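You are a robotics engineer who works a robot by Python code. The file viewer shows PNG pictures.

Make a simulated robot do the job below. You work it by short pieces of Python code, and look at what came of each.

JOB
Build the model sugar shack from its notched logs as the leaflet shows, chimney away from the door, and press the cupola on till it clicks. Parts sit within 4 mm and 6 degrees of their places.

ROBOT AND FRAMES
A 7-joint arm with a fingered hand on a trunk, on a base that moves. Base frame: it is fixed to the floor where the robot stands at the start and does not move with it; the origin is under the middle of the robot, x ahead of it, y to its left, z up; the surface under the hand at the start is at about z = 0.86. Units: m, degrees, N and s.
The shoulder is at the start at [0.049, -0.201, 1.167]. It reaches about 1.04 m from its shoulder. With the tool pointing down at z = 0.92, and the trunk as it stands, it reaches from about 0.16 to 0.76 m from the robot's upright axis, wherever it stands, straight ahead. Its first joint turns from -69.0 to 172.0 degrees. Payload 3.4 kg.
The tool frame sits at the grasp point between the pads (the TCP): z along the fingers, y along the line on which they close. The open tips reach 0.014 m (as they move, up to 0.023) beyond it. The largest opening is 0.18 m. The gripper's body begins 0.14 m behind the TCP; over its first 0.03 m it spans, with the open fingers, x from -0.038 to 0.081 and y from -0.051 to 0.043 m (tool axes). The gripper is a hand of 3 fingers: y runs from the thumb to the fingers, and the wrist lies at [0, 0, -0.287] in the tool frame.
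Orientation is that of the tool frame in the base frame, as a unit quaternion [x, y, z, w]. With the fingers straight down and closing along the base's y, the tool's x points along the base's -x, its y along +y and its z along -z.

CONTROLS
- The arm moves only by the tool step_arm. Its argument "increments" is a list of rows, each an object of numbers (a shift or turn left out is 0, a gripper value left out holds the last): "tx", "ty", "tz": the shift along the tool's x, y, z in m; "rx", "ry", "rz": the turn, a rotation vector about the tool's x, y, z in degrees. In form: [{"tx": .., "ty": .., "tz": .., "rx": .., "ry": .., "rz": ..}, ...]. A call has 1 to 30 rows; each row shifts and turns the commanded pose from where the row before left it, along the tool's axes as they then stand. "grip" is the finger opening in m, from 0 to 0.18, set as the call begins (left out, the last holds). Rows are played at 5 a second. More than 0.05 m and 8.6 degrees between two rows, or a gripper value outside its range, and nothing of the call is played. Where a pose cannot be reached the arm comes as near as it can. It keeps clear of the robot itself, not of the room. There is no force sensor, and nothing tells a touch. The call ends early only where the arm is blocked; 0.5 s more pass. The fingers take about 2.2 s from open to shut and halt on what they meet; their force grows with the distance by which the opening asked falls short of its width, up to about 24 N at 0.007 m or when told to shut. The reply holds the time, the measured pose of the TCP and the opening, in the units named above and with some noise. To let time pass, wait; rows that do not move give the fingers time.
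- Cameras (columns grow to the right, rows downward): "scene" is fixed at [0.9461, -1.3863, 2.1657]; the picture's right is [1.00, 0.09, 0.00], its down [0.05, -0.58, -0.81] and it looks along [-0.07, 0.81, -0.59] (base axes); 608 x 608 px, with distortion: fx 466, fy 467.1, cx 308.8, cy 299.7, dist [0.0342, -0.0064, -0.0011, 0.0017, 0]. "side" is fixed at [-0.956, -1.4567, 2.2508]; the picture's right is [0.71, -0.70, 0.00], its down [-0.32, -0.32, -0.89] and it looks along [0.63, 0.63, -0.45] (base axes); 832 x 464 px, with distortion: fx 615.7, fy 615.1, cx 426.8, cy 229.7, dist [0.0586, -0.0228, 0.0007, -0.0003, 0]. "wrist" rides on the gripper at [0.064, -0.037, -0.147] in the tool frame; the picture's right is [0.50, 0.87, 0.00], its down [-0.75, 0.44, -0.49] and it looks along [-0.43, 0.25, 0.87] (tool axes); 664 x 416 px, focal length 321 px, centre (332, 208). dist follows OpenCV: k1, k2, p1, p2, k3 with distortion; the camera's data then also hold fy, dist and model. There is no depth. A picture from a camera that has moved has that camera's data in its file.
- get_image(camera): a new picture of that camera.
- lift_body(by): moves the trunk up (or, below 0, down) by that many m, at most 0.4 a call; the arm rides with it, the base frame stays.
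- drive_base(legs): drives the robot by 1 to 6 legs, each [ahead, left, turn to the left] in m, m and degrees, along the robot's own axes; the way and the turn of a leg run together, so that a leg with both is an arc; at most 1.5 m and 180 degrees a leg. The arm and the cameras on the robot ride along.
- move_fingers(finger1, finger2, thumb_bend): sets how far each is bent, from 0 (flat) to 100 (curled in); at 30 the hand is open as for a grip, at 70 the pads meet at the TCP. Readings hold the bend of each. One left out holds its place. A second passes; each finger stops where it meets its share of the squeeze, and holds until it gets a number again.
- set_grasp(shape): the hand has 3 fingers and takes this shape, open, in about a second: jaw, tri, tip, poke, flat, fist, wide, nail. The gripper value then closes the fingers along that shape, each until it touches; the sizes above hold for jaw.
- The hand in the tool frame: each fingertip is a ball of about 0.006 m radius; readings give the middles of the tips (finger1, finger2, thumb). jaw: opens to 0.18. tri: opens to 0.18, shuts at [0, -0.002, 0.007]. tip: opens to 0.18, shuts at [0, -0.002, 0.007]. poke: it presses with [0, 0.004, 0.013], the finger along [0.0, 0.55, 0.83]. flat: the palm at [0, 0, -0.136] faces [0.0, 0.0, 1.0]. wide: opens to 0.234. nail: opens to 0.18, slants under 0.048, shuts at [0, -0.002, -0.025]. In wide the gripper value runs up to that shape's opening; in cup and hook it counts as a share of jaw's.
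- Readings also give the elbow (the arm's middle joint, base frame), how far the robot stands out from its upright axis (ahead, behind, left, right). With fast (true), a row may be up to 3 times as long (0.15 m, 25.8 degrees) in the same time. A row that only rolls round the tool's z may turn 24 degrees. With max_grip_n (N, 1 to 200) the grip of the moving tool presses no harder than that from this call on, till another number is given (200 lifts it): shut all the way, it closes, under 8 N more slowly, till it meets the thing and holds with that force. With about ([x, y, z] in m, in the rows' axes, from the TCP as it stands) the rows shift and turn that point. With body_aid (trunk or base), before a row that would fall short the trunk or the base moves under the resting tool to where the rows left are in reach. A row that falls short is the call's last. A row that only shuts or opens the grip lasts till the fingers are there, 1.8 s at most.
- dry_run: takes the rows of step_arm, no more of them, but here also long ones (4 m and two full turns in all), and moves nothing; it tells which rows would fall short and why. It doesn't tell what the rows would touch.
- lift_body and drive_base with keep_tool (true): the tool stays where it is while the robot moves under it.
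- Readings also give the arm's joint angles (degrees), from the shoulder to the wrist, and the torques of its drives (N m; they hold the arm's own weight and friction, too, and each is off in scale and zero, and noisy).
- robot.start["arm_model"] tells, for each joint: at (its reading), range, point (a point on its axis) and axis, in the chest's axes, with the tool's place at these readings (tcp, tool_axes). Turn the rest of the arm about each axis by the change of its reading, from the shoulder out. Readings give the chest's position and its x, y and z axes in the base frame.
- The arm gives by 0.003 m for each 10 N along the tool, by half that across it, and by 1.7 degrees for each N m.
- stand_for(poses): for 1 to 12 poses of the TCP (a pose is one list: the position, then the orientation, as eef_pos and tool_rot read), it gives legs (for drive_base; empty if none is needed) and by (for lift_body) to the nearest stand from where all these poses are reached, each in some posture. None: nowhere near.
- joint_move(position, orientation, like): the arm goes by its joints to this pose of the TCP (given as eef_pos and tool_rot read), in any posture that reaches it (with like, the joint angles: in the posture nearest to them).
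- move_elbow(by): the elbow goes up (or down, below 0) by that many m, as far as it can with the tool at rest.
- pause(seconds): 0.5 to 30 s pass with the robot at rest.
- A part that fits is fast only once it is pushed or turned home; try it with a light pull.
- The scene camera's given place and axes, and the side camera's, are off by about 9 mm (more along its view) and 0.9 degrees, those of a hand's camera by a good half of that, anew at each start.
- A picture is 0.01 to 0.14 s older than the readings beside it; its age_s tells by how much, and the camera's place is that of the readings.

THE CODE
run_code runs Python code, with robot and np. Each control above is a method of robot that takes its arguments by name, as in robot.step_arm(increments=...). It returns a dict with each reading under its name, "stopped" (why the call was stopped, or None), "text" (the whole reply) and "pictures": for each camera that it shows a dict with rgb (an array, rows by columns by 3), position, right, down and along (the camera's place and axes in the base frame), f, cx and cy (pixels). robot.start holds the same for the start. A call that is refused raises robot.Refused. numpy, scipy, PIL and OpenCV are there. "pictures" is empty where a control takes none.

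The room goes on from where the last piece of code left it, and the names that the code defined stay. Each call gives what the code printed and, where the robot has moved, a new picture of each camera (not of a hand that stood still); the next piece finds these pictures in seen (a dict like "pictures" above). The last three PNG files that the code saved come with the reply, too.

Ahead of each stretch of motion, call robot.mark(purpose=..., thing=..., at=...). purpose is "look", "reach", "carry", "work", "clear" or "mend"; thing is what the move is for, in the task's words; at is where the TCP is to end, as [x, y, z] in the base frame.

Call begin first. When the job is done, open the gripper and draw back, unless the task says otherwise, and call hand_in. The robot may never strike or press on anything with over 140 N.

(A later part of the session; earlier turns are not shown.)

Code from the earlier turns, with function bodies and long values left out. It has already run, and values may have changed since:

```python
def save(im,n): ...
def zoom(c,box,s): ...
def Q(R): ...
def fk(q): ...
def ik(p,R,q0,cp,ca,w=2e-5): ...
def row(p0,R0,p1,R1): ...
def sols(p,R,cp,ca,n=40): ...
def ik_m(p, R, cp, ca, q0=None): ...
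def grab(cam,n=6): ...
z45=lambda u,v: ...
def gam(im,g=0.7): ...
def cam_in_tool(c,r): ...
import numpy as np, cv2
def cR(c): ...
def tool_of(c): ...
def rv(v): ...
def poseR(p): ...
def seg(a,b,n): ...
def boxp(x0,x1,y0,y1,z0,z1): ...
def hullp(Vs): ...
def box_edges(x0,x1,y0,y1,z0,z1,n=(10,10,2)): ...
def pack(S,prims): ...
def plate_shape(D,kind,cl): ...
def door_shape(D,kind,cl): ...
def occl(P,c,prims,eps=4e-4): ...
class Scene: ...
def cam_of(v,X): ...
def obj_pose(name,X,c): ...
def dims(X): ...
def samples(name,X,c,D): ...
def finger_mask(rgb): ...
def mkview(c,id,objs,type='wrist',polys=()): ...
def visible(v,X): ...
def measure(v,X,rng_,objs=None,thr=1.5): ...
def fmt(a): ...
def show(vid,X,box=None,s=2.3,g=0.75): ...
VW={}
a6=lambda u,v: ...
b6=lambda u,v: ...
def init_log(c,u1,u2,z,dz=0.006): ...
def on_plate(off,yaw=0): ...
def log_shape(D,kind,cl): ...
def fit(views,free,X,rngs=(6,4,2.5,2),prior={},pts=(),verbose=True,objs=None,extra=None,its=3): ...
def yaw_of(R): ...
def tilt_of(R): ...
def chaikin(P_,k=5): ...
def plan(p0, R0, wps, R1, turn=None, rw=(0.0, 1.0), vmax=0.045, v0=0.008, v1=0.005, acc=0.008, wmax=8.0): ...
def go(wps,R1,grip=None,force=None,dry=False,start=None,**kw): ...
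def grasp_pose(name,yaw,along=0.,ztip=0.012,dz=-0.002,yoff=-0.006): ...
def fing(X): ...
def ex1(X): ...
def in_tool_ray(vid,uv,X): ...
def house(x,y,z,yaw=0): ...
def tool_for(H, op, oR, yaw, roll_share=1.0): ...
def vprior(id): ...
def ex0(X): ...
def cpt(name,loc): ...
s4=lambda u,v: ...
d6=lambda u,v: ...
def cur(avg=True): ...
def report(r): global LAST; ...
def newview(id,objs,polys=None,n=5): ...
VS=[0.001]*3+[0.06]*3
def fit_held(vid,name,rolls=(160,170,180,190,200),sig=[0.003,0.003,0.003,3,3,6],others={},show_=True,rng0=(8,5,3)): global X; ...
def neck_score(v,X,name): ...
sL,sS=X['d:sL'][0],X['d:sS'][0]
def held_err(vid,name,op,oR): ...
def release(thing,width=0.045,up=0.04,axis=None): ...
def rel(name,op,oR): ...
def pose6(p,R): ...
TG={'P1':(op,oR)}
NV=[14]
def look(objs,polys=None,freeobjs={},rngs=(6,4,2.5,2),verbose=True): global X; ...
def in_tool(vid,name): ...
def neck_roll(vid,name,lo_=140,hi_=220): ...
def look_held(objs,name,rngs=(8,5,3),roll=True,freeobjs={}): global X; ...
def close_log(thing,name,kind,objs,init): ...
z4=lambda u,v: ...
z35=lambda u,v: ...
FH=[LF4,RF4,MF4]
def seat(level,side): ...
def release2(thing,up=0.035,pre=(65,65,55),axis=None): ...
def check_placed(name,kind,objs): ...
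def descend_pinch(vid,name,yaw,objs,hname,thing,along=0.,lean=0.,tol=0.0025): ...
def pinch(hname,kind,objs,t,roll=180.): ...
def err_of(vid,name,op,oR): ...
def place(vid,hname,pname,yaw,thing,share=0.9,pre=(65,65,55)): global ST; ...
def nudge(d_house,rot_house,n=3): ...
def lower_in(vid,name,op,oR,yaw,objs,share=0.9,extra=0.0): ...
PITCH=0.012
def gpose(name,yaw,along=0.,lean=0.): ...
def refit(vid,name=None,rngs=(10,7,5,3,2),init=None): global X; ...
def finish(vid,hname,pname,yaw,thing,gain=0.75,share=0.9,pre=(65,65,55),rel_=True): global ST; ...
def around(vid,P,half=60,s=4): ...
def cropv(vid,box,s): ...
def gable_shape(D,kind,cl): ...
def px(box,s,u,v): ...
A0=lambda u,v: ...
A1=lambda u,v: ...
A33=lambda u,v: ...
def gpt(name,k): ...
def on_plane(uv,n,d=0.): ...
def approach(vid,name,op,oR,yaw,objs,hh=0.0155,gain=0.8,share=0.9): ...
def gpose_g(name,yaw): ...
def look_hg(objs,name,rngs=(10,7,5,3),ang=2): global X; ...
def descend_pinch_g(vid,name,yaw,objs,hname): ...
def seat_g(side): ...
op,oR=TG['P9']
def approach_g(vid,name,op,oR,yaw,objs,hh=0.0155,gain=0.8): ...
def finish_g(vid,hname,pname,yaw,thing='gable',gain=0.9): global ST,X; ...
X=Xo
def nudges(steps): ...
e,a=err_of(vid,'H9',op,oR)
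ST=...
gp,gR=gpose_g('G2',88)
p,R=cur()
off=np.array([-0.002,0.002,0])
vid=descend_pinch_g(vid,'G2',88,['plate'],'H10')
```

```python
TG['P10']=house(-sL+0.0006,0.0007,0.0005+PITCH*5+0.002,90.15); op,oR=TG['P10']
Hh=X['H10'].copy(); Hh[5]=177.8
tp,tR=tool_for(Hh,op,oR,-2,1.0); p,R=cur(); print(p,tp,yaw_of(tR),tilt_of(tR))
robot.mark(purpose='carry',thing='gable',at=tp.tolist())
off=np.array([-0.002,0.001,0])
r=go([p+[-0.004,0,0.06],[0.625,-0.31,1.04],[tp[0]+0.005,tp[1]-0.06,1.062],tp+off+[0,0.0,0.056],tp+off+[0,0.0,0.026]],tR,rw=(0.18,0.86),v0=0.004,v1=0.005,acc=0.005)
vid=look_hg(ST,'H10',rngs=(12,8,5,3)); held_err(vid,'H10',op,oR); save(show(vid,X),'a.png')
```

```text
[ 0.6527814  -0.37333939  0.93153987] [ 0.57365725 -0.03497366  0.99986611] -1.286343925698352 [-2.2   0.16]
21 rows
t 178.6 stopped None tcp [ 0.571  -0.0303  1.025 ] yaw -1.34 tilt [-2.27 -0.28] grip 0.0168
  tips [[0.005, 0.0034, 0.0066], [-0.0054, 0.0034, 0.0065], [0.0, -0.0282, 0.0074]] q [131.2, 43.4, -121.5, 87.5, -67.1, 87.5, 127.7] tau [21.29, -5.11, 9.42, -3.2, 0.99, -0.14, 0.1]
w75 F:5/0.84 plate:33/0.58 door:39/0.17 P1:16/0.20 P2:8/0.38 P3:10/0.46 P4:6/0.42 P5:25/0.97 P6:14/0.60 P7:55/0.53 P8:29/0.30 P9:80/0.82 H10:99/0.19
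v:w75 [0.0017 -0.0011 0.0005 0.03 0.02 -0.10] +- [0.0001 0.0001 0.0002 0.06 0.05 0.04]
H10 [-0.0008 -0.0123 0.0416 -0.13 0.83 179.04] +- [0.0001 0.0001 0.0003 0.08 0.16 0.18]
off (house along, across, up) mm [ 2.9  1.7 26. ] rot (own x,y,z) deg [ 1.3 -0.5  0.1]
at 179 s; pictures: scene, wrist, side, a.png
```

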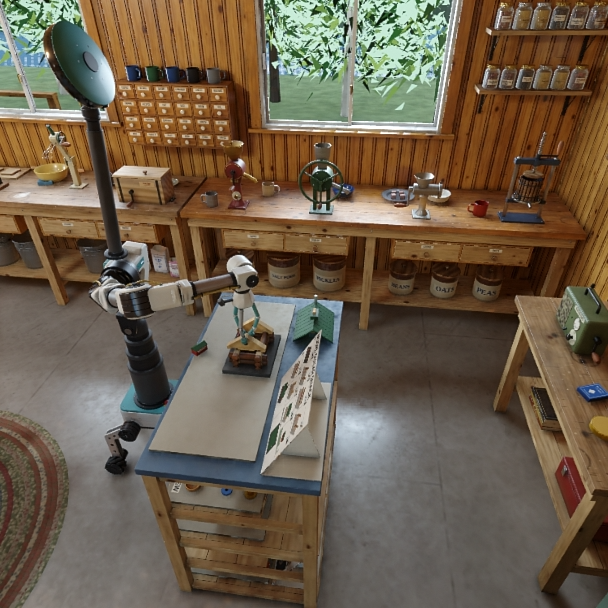

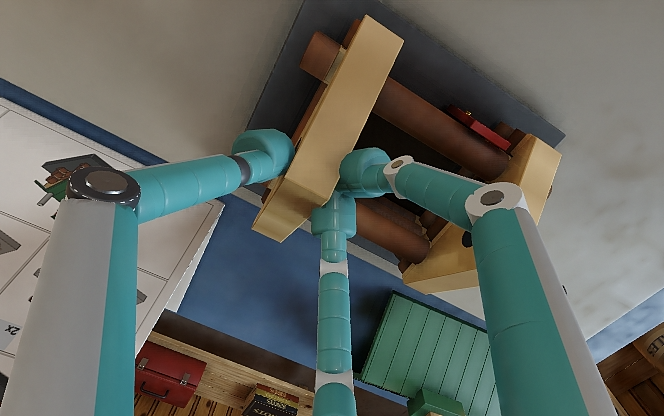

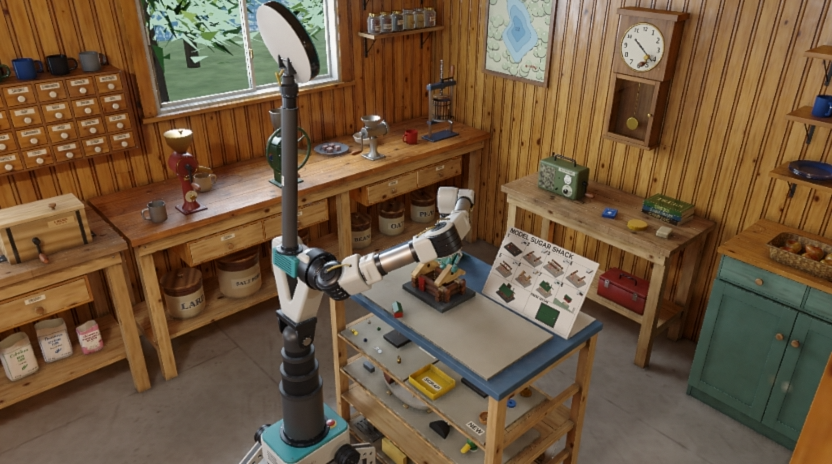

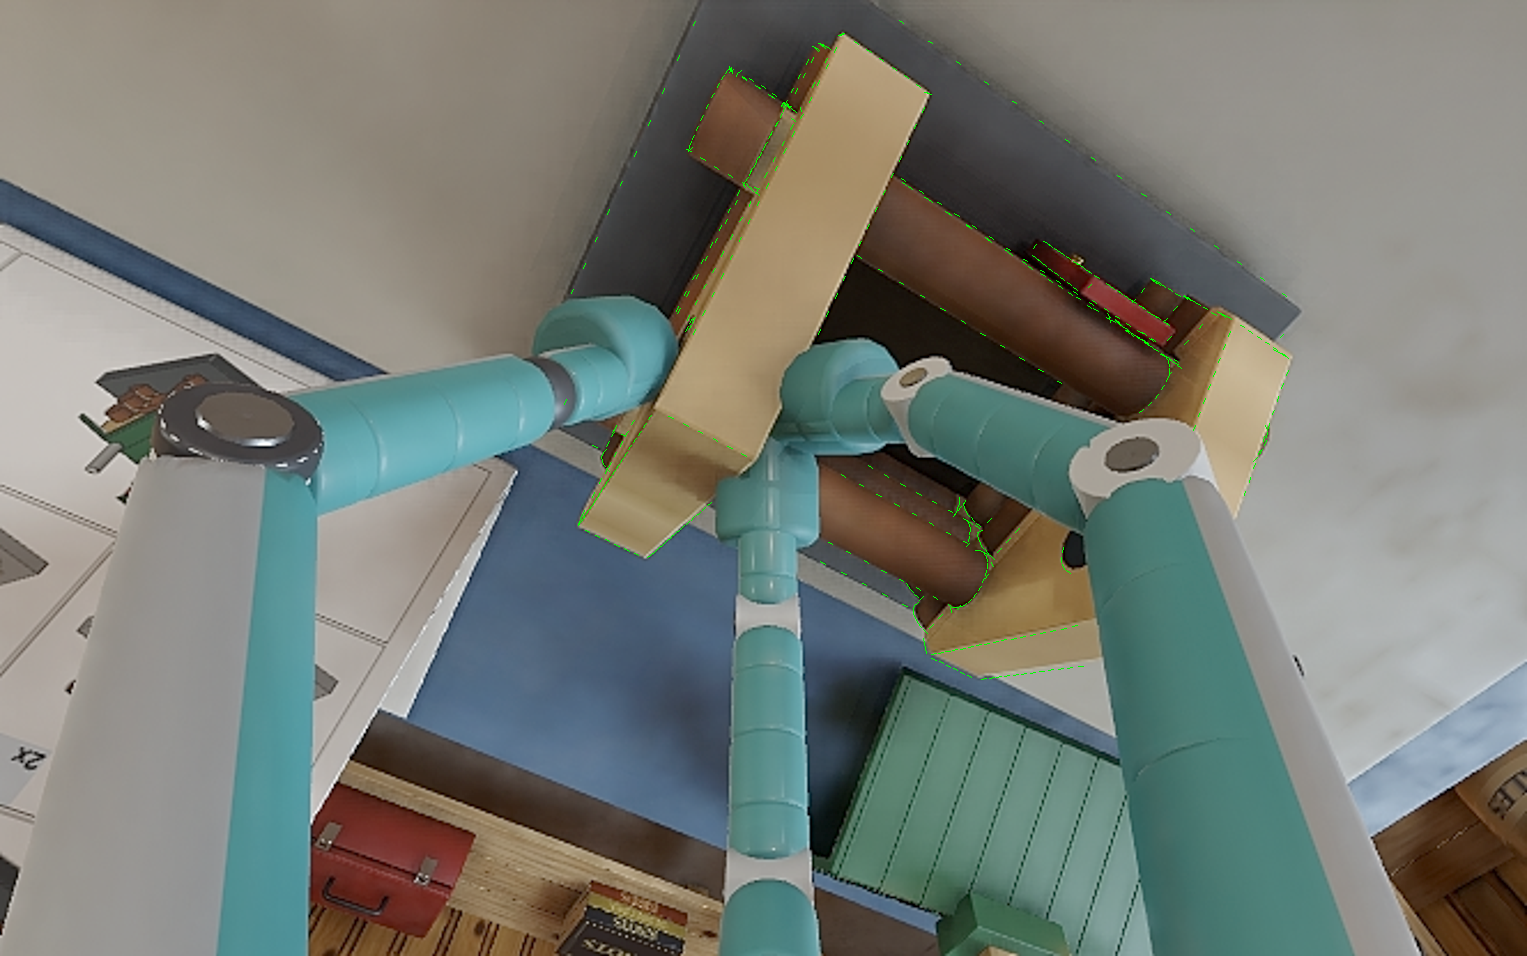

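```python
X=fit(['w71','w75'],{'P5':[0.001,0.001,0,0.5,0,0],'P6':[0.001,0.001,0,0.5,0,0],'P7':[0.001,0.001,0.0003,0.5,0,0],'P8':[0.001,0.001,0.0003,0.5,0,0],'P9':[0.001,0.001,0.001,0.5,0.3,0.3],'v:w71':VS,'v:w75':VS},X,rngs=(3,2.5,2),verbose=False)
for n in ['P5','P6','P7','P8','P9']: rel(n,*TG[n])
def notch_mid(side):
    q=[X[n][:3]+poseR(X[n])@[side*sL,0,0] for n in ('P7','P8')]; m=(q[0]+q[1])/2; d=q[0]-q[1]
    return np.r_[m[:2],TG['P10'][0][2]],rv([0,0,np.degrees(np.arctan2(d[1],d[0]))])
TG['P10']=notch_mid(-1); op,oR=TG['P10']; print(op,seat(5,-1)[0])
vid=approach_g(vid,'H10',op,oR,-2,ST,hh=0.0095,gain=0.7); save(show(vid,X),'a.png'); save(gam(zoom(VW[vid]['c'],(295,5,425,135),6)),'b.png')
```

```text
P5 off mm [0.9 0.7 0.3] rot deg [-2.4 -0.1  0.2]
P6 off mm [0.2 0.3 0.3] rot deg [-2.8  0.   0.2]
P7 off mm [0.4 0.5 0.4] rot deg [-0.1  0.2  0.4]
P8 off mm [0.9 0.7 0.4] rot deg [ 0.3 -0.1  0.3]
P9 off mm [0.8 1.2 1.3] rot deg [ 0.1 -0.1  0.4]
[ 0.57521365 -0.04813659  0.95849941] [ 0.57533353 -0.04881606  0.95649941]
off (house along, across, up) mm [ 3.   2.3 25.5] rot (own x,y,z) deg [ 1.3 -0.6 -0.1]
4 rows
t 179.9 stopped None tcp [ 0.574  -0.0362  1.0092] yaw -1.34 tilt [-1.05 -0.65] grip 0.0168
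  tips [[0.005, 0.0034, 0.0066], [-0.0054, 0.0034, 0.0065], [0.0, -0.0282, 0.0074]] q [130.5, 44.8, -122.8, 88.4, -67.4, 84.8, 126.9] tau [20.43, -5.53, 9.35, -3.58, 1.02, -0.21, 0.01]
w76 F:8/0.79 B:2/0.59 plate:34/0.41 door:45/0.43 P1:29/0.40 P2:9/0.15 P3:14/0.77 P4:16/0.28 P5:22/0.13 P6:7/0.10 P7:55/0.32 P8:31/0.20 P9:75/0.30 H10:94/0.30
v:w76 [0.0011 0.0002 0.0009 -0.01 0.00 -0.07] +- [0.0001 0.0001 0.0001 0.05 0.05 0.04]
H10 [-0.0006 -0.0127 0.0407 -0.12 0.69 176.67] +- [0.0001 0.0001 0.0004 0.07 0.23 0.21]
off (house along, across, up) mm [-1.5 -0.6 10.8] rot (own x,y,z) deg [-2.3 -0.  -0. ]
at 180 s; pictures: scene, wrist, side, a.png, b.png
```

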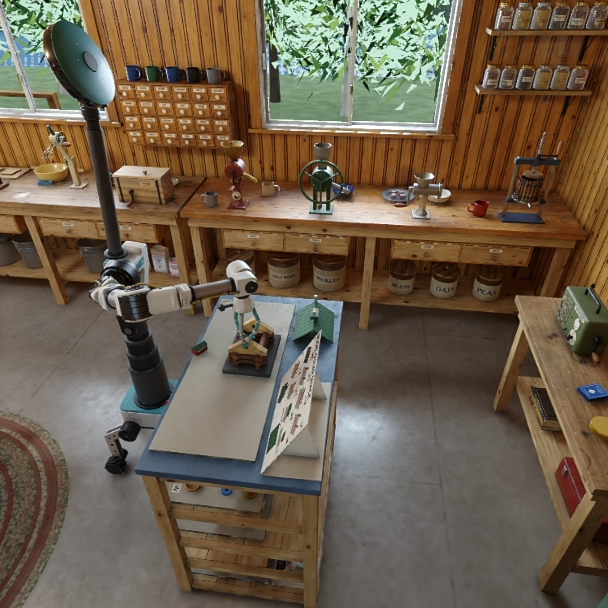

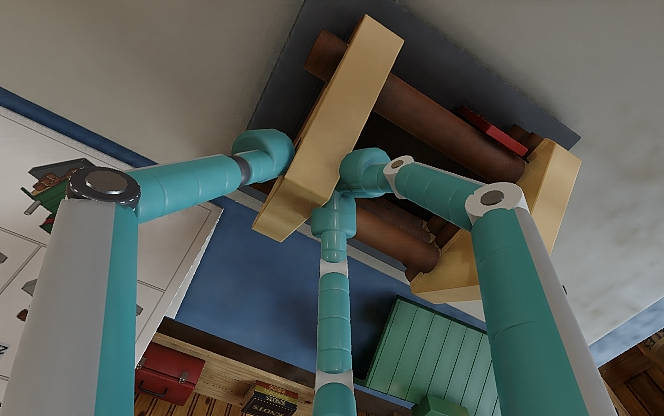

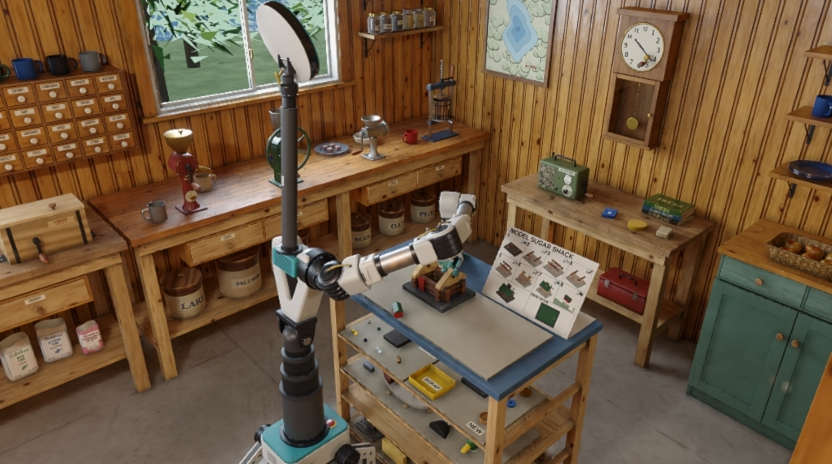

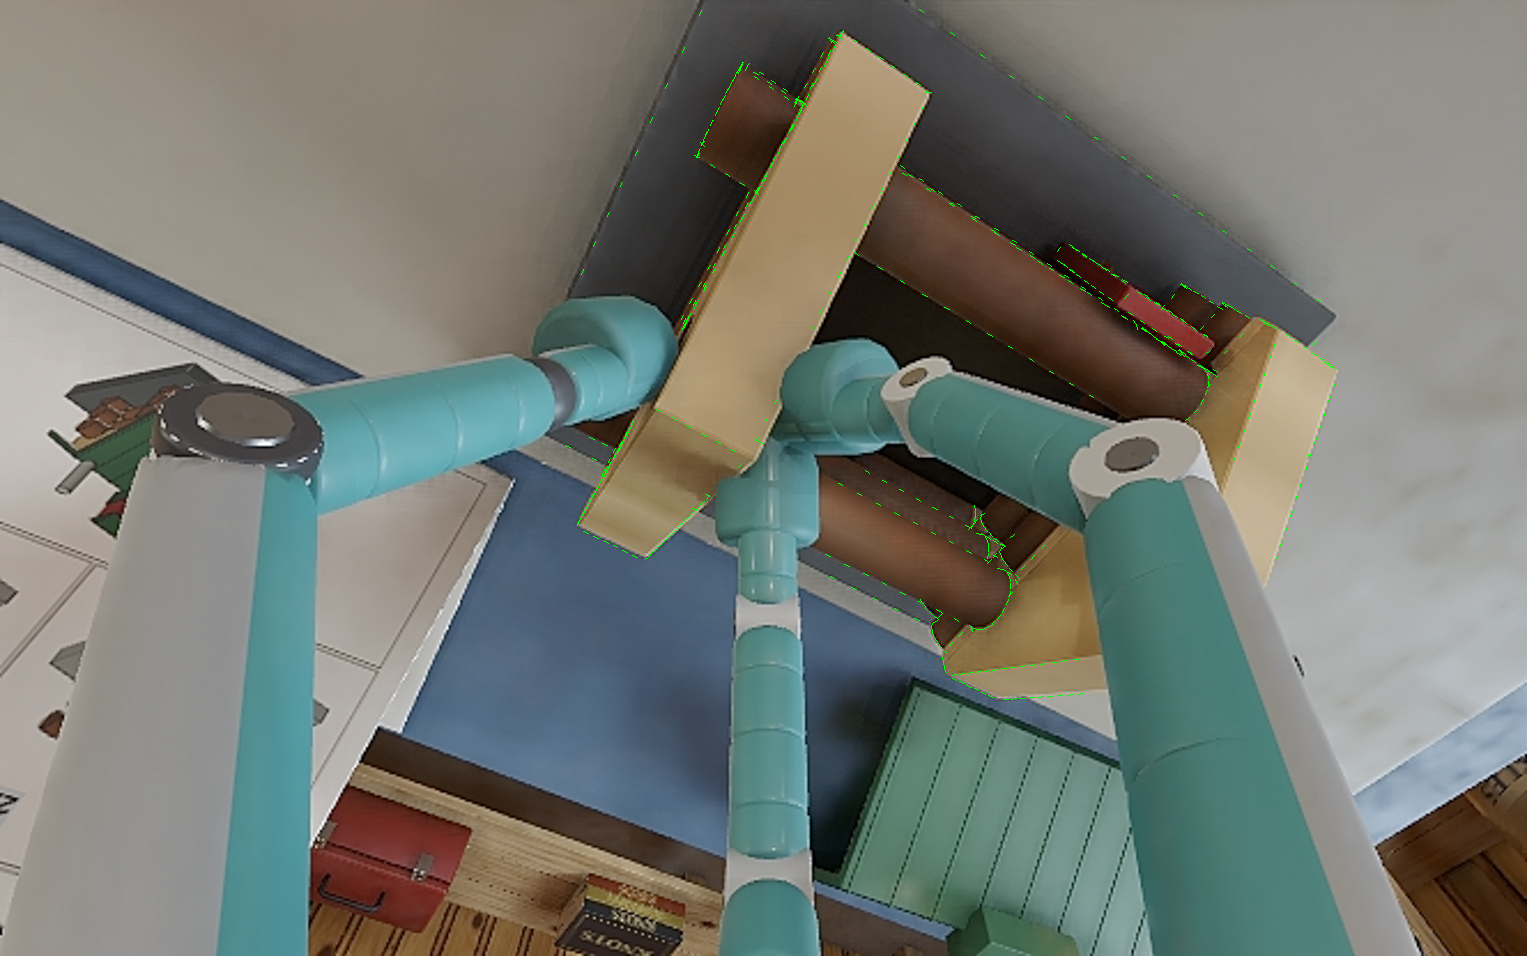

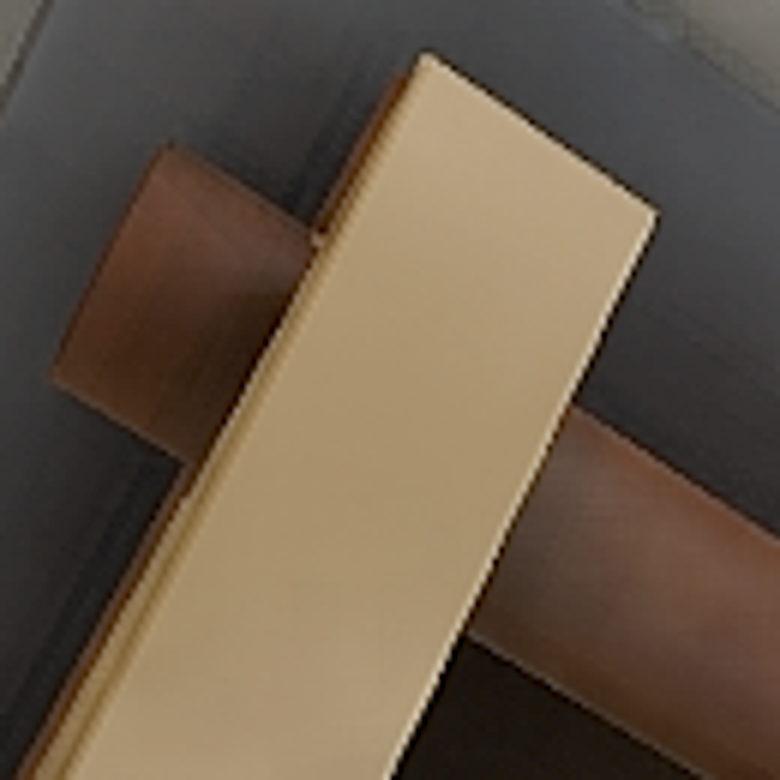

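```python
Ha=np.array([-0.0008,-0.0123,0.0416,-0.13,0.83,179.04]); Hb=X['H10'].copy()
def ov(vid,H,box,s):
    Xa=dict(X); Xa['H10']=H; o=VW[vid]['objs']; VW[vid]['objs']=['H10']; im=show(vid,Xa,box,s); VW[vid]['objs']=o; return im
box=(240,120,340,250)
save(np.hstack([gam(zoom(VW['w75']['c'],box,5)),gam(zoom(VW['w76']['c'],box,5)),gam(zoom(VW['w74']['c'],box,5))]),'a.png')
save(np.hstack([ov('w76',Ha,box,7.5),ov('w76',Hb,box,7.5)]),'b.png')
box=(300,5,410,135)
save(np.hstack([ov('w76',Ha,box,7),ov('w76',Hb,box,7)]),'c.png')
```

```text
at 180 s; pictures: a.png, b.png, c.png
```

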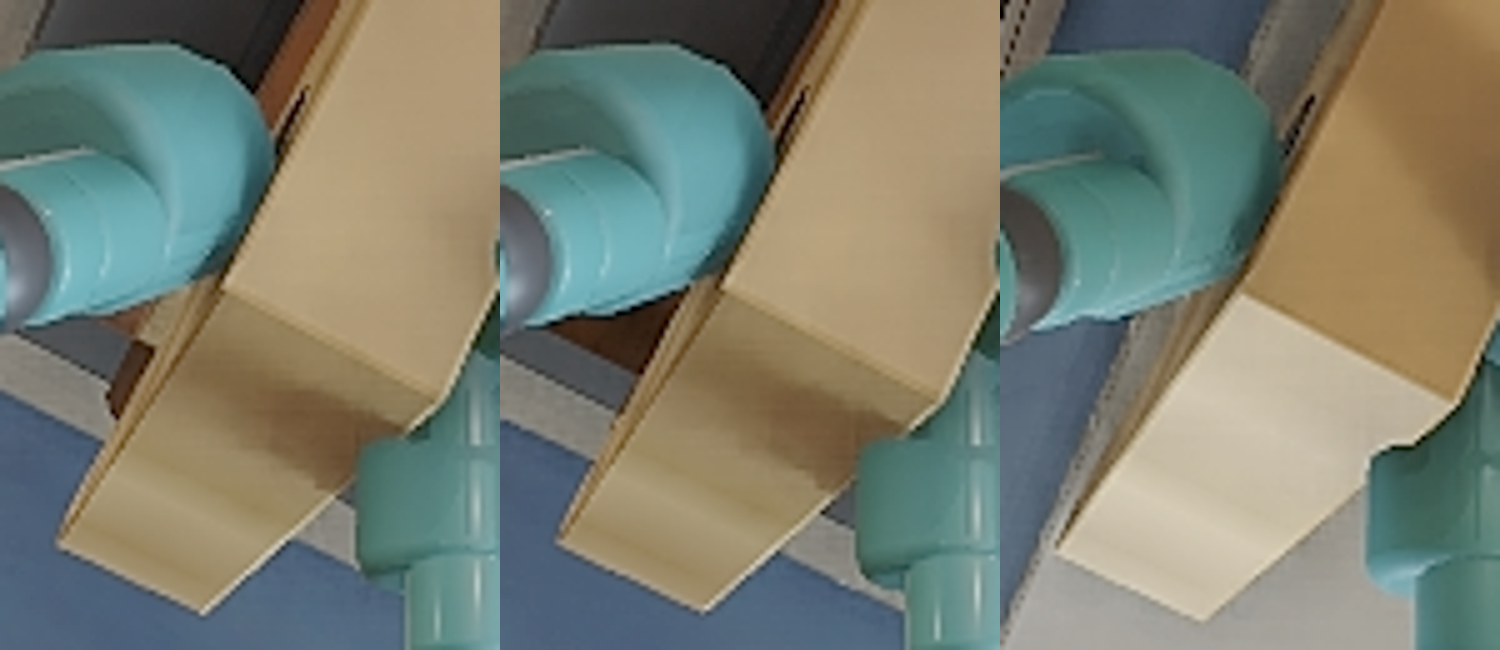

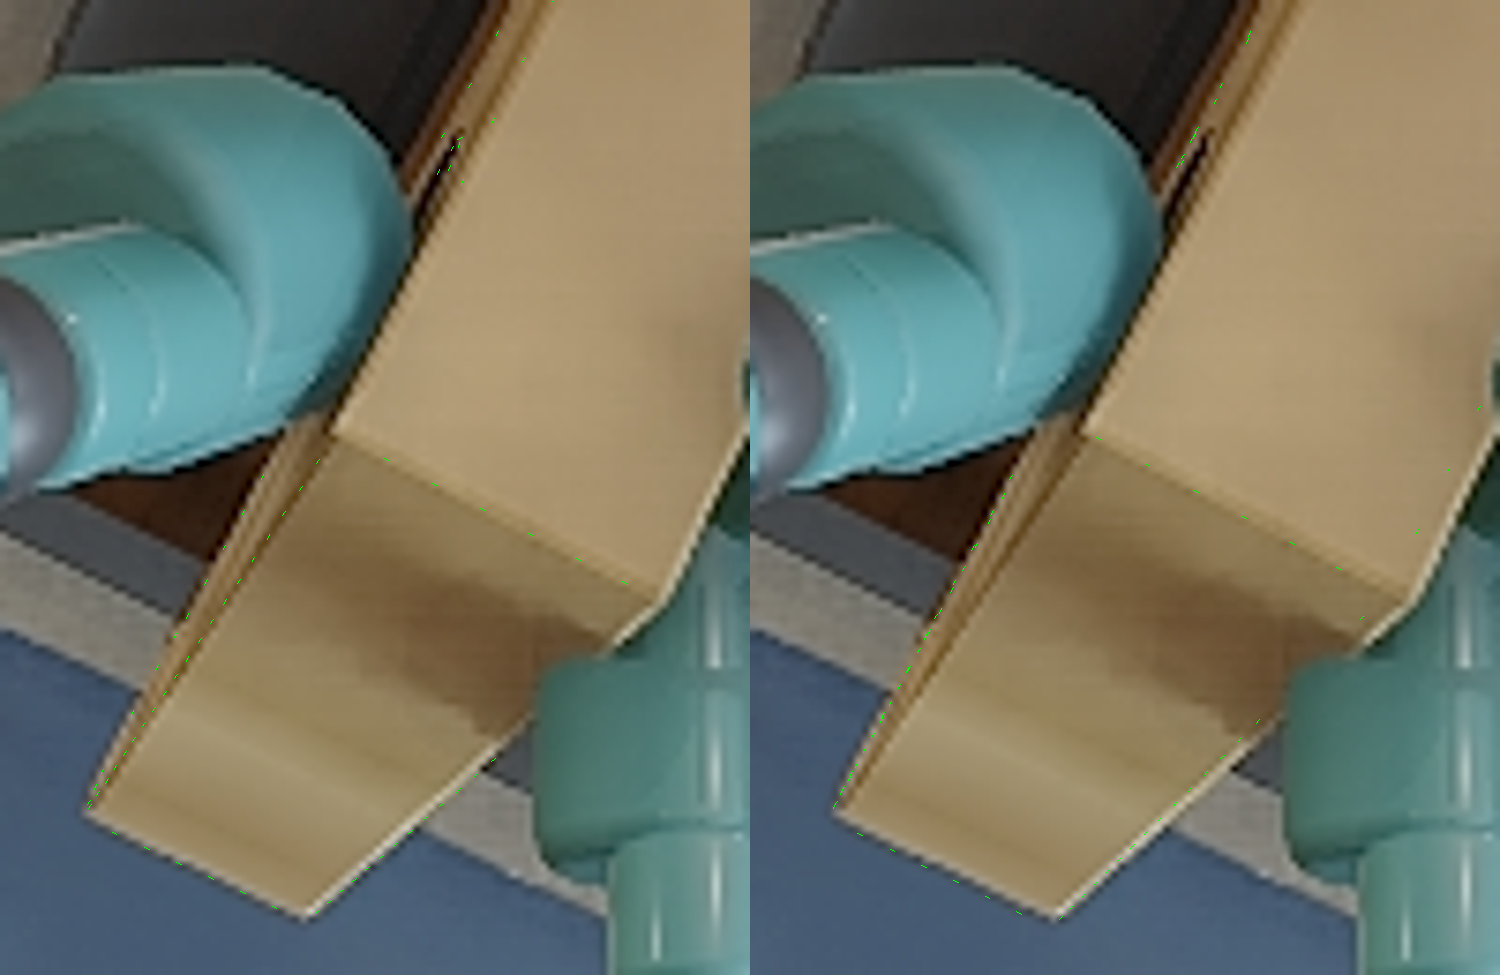

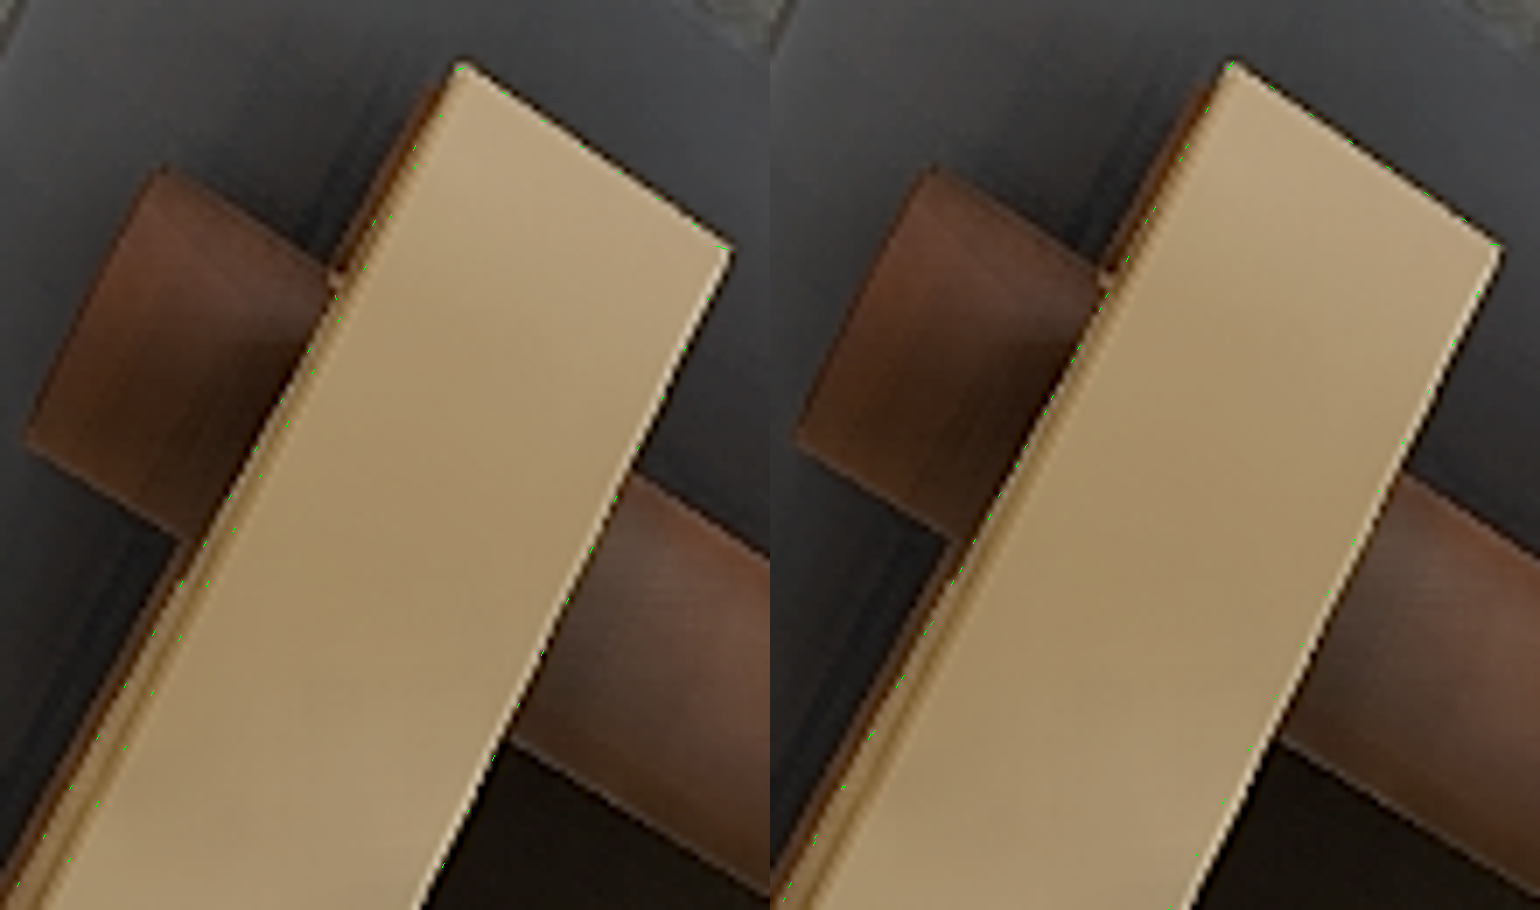

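```python
def look_hg2(objs,name,vid=None):
    # house first (wide search), then the held thing with a narrow search only
    global X
    if vid is None:
        vid='w%d'%NV[0]; NV[0]+=1; newview(vid,objs+[name],FH)
        X=fit([vid],{'v:'+vid:[0.003,0.003,0.003,0.06,0.06,0.06]},X,rngs=(10,7,5,3),prior={'v:'+vid:vprior(vid)},objs=objs,verbose=False)
    X=fit([vid],{'v:'+vid:[0.003,0.003,0.003,0.06,0.06,0.06],name:[0.001,0.001,0.001,0.7,0.7,0.5]},X,rngs=(2,2),prior={'v:'+vid:vprior(vid)}); return vid
X['H10']=Ha.copy(); look_hg2(ST,'H10',vid); cp,cRr=held_err(vid,'H10',op,oR); e,a=err_of(vid,'H10',op,oR)
nudges([((-e[0]*1.1,-e[1]*0.8,-(e[2]-0.0075)),(0,0,-a[2]*0.8),2)])
vid=look_hg2(ST,'H10'); held_err(vid,'H10',op,oR); save(np.hstack([gam(zoom(VW[vid]['c'],(295,5,425,135),6)),show(vid,X,(295,5,425,135),6)]),'b.png')
```

```text
w76 F:8/0.81 B:2/0.59 plate:33/0.38 door:45/0.43 P1:29/0.41 P2:6/0.32 P3:14/0.76 P4:16/0.23 P5:22/0.13 P6:7/0.48 P7:48/0.35 P8:35/0.22 P9:75/0.31 H10:82/0.17
v:w76 [0.0011 0.0002 0.0009 -0.01 0.01 -0.05] +- [0.0001 0.0001 0.0001 0.05 0.05 0.04]
H10 [-0.0007 -0.0123 0.0416 -0.20 0.97 179.20] +- [0.0001 0.0001 0.0003 0.08 0.15 0.18]
off (house along, across, up) mm [-1.1 -0.7  9.9] rot (own x,y,z) deg [ 0.2 -0.3  0.1]
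t 180.6 stopped None tcp [ 0.5718 -0.0354  1.0051] yaw -1.36 tilt [-1.14 -0.77] grip 0.0168
  tips [[0.005, 0.0034, 0.0066], [-0.0054, 0.0034, 0.0065], [0.0, -0.0282, 0.0074]] q [130.3, 45.0, -122.8, 88.9, -67.6, 84.5, 127.2] tau [20.45, -4.72, 9.69, -2.98, 1.05, -0.14, 0.11]
w77 F:8/0.95 B:2/0.88 plate:33/0.33 door:41/0.31 P1:22/0.26 P2:9/0.54 P3:15/0.76 P4:16/0.25 P5:24/0.13 P6:7/0.32 P7:38/0.22 P8:30/0.15 P9:75/0.28 H10:95/0.19
v:w77 [0.0027 -0.0014 0.0019 0.01 0.01 -0.05] +- [0.0001 0.0001 0.0001 0.05 0.05 0.04]
H10 [-0.0006 -0.0123 0.0417 -0.23 0.98 179.36] +- [0.0001 0.0001 0.0002 0.08 0.15 0.16]
off (house along, across, up) mm [-1.6  0.1  7.1] rot (own x,y,z) deg [ 0.5 -0.2  0.1]
at 181 s; pictures: scene, wrist, side, b.png
```

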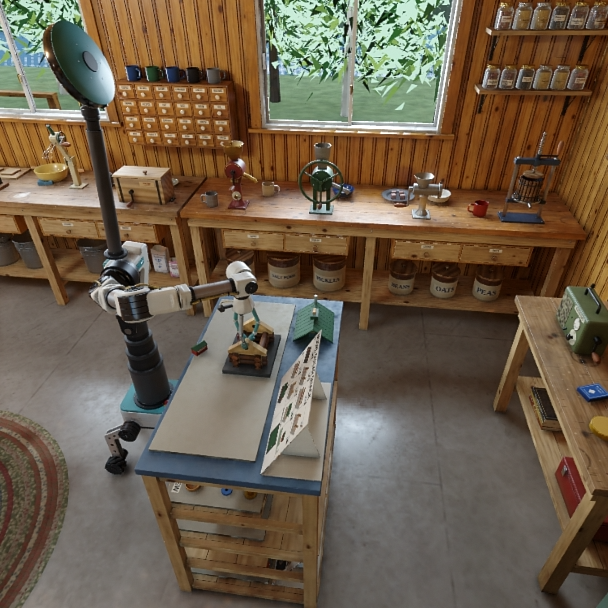

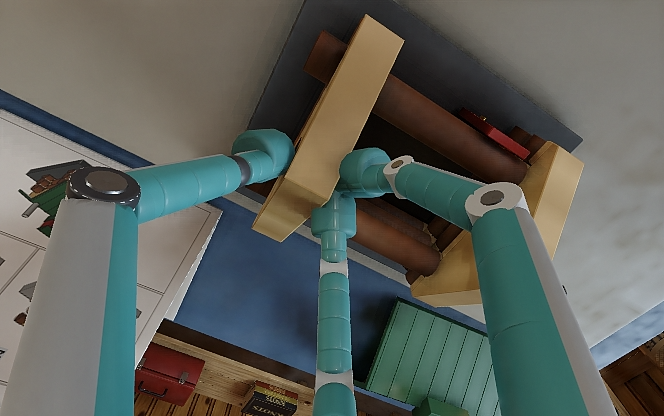

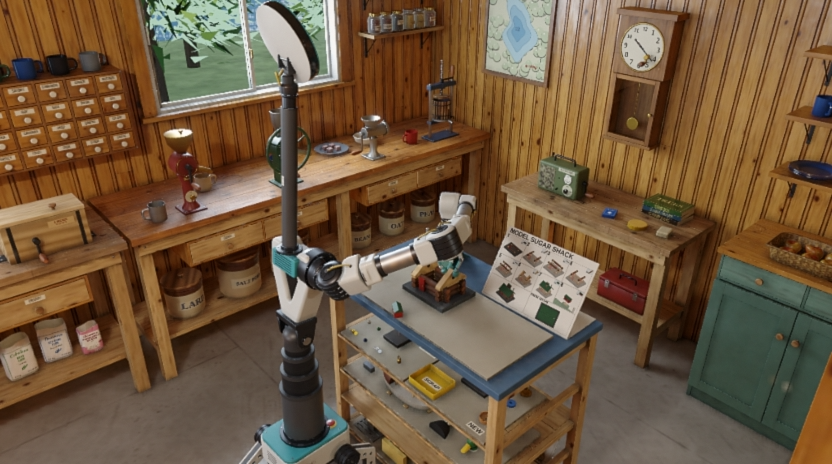

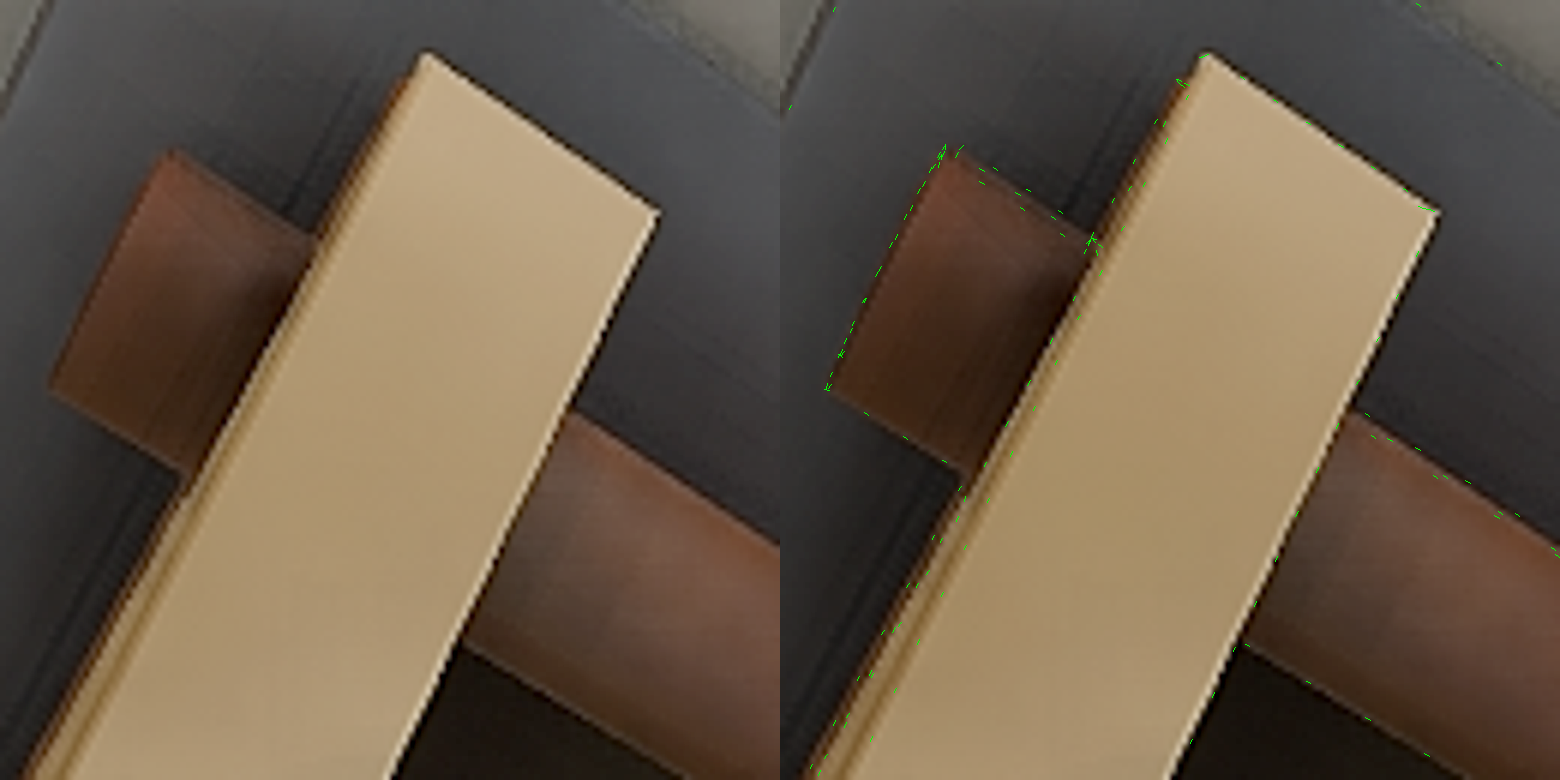

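```python
nudges([((0.0010,0,-0.0008),(0,0,0),1),((0.0007,0,-0.0014),(0,0,0),2)])
vid=look_hg2(ST,'H10'); held_err(vid,'H10',op,oR); save(np.hstack([gam(zoom(VW[vid]['c'],(295,5,425,135),6)),show(vid,X,(295,5,425,135),6)]),'b.png')
```

```text
t 181.6 stopped None tcp [ 0.5713 -0.0349  1.0048] yaw -1.36 tilt [-1.14 -0.83] grip 0.0168
  tips [[0.005, 0.0034, 0.0066], [-0.0054, 0.0034, 0.0065], [0.0, -0.0282, 0.0074]] q [130.3, 45.0, -122.8, 89.1, -67.7, 84.4, 127.5] tau [20.1, -5.44, 9.75, -3.05, 1.13, -0.1, 0.11]
w78 F:9/0.94 B:2/0.21 plate:33/0.48 door:38/0.39 P1:18/0.28 P2:7/0.32 P3:15/0.75 P4:13/0.33 P5:24/0.14 P6:4/0.48 P7:50/0.28 P8:38/0.18 P9:78/0.25 H10:92/0.19
v:w78 [0.0013 -0.0007 0.0005 0.03 0.03 -0.08] +- [0.0001 0.0001 0.0001 0.05 0.05 0.04]
H10 [-0.0007 -0.0123 0.0417 -0.23 0.95 179.35] +- [0.0001 0.0001 0.0003 0.08 0.16 0.16]
off (house along, across, up) mm [-0.5  1.7  5.3] rot (own x,y,z) deg [ 0.5 -0.1  0. ]
at 182 s; pictures: scene, wrist, side, b.png
```

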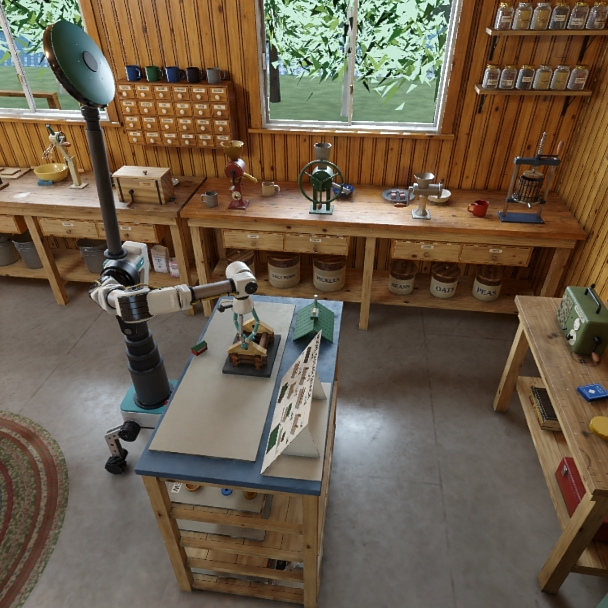

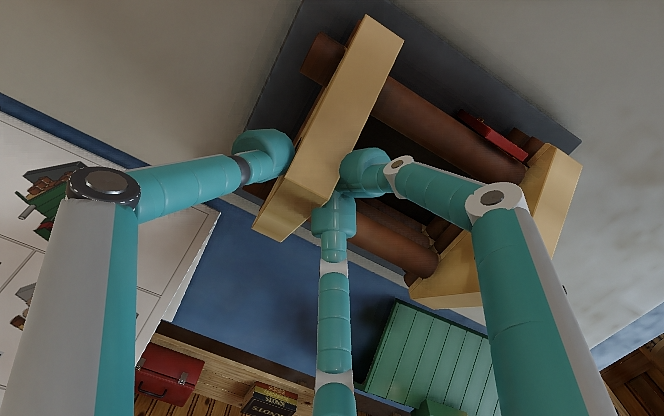

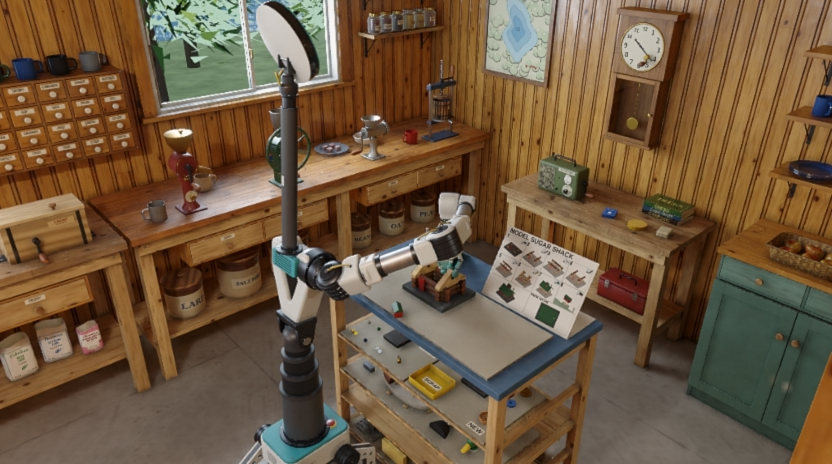

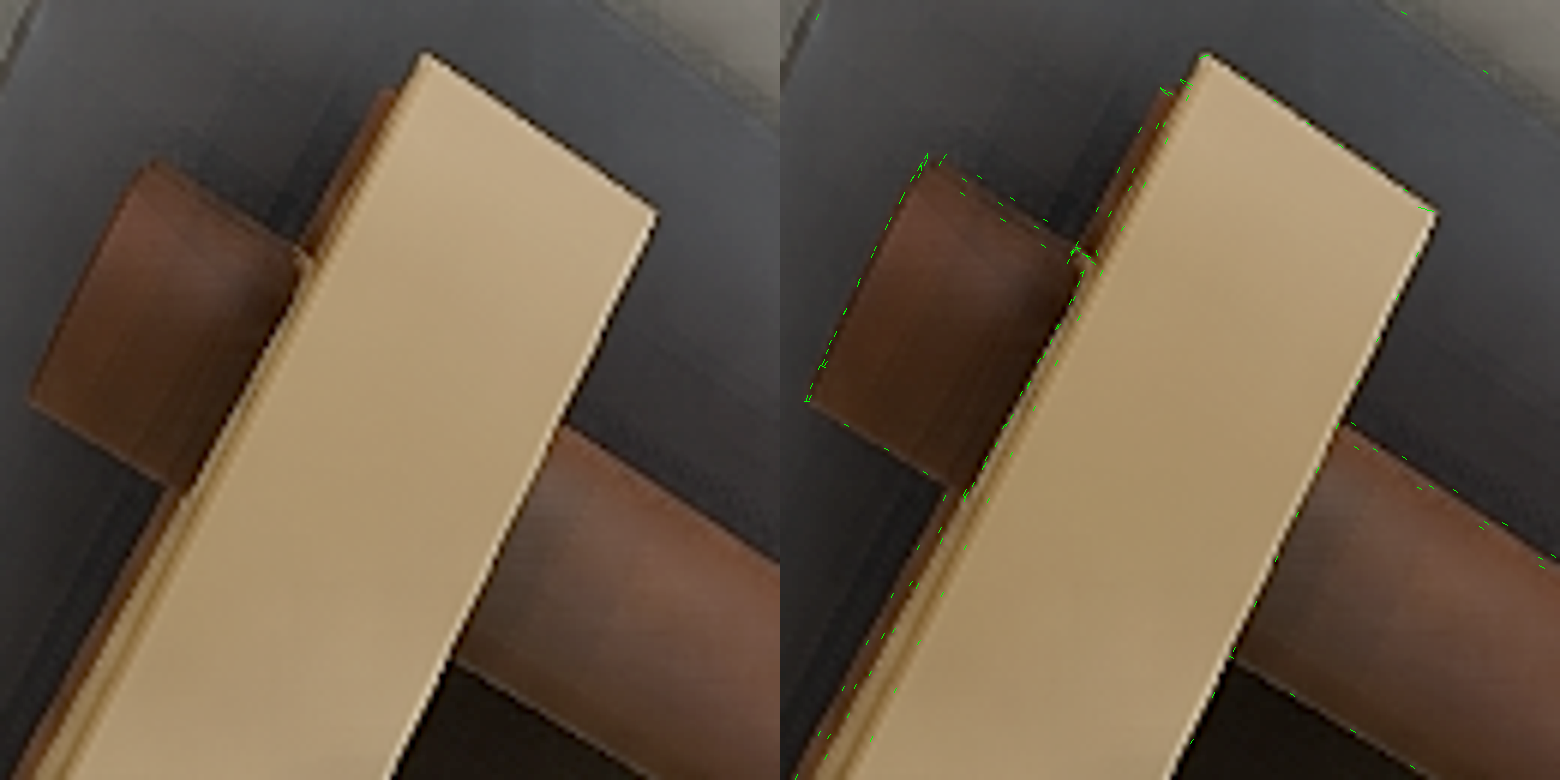

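```python
nudges([((0.0004,-0.0012,-0.0012),(0,0,0),1),((0.0,-0.0001,-0.004),(0,0,0),3)])
vid=look_hg2(ST,'H10'); held_err(vid,'H10',op,oR); save(np.hstack([gam(zoom(VW[vid]['c'],(295,5,425,135),6)),show(vid,X,(295,5,425,135),6)]),'b.png'); save(show(vid,X),'a.png')
```

```text
t 182.9 stopped None tcp [ 0.5725 -0.0333  0.9985] yaw -1.32 tilt [-1.16 -0.71] grip 0.0168
  tips [[0.005, 0.0034, 0.0066], [-0.0054, 0.0034, 0.0065], [-0.0002, -0.029, 0.0078]] q [129.7, 44.8, -122.9, 89.1, -68.0, 83.8, 127.6] tau [20.61, -5.26, 9.48, -3.06, 1.12, -0.17, 0.08]
w79 F:8/0.93 B:2/0.52 plate:32/0.35 door:41/0.24 P1:20/0.35 P2:8/0.34 P3:17/0.75 P4:15/0.57 P5:25/0.19 P6:10/0.54 P7:41/0.35 P8:30/0.21 P9:75/0.28 H10:87/0.21
v:w79 [0.0019 0.0004 -0.0001 0.02 0.01 -0.08] +- [0.0001 0.0001 0.0001 0.05 0.05 0.04]
H10 [-0.0008 -0.0126 0.0416 -0.36 0.78 179.59] +- [0.0001 0.0001 0.0003 0.08 0.16 0.18]
off (house along, across, up) mm [ 0.7  0.3 -0.7] rot (own x,y,z) deg [ 0.7 -0.1  0.2]
at 183 s; pictures: scene, wrist, side, b.png, a.png
```

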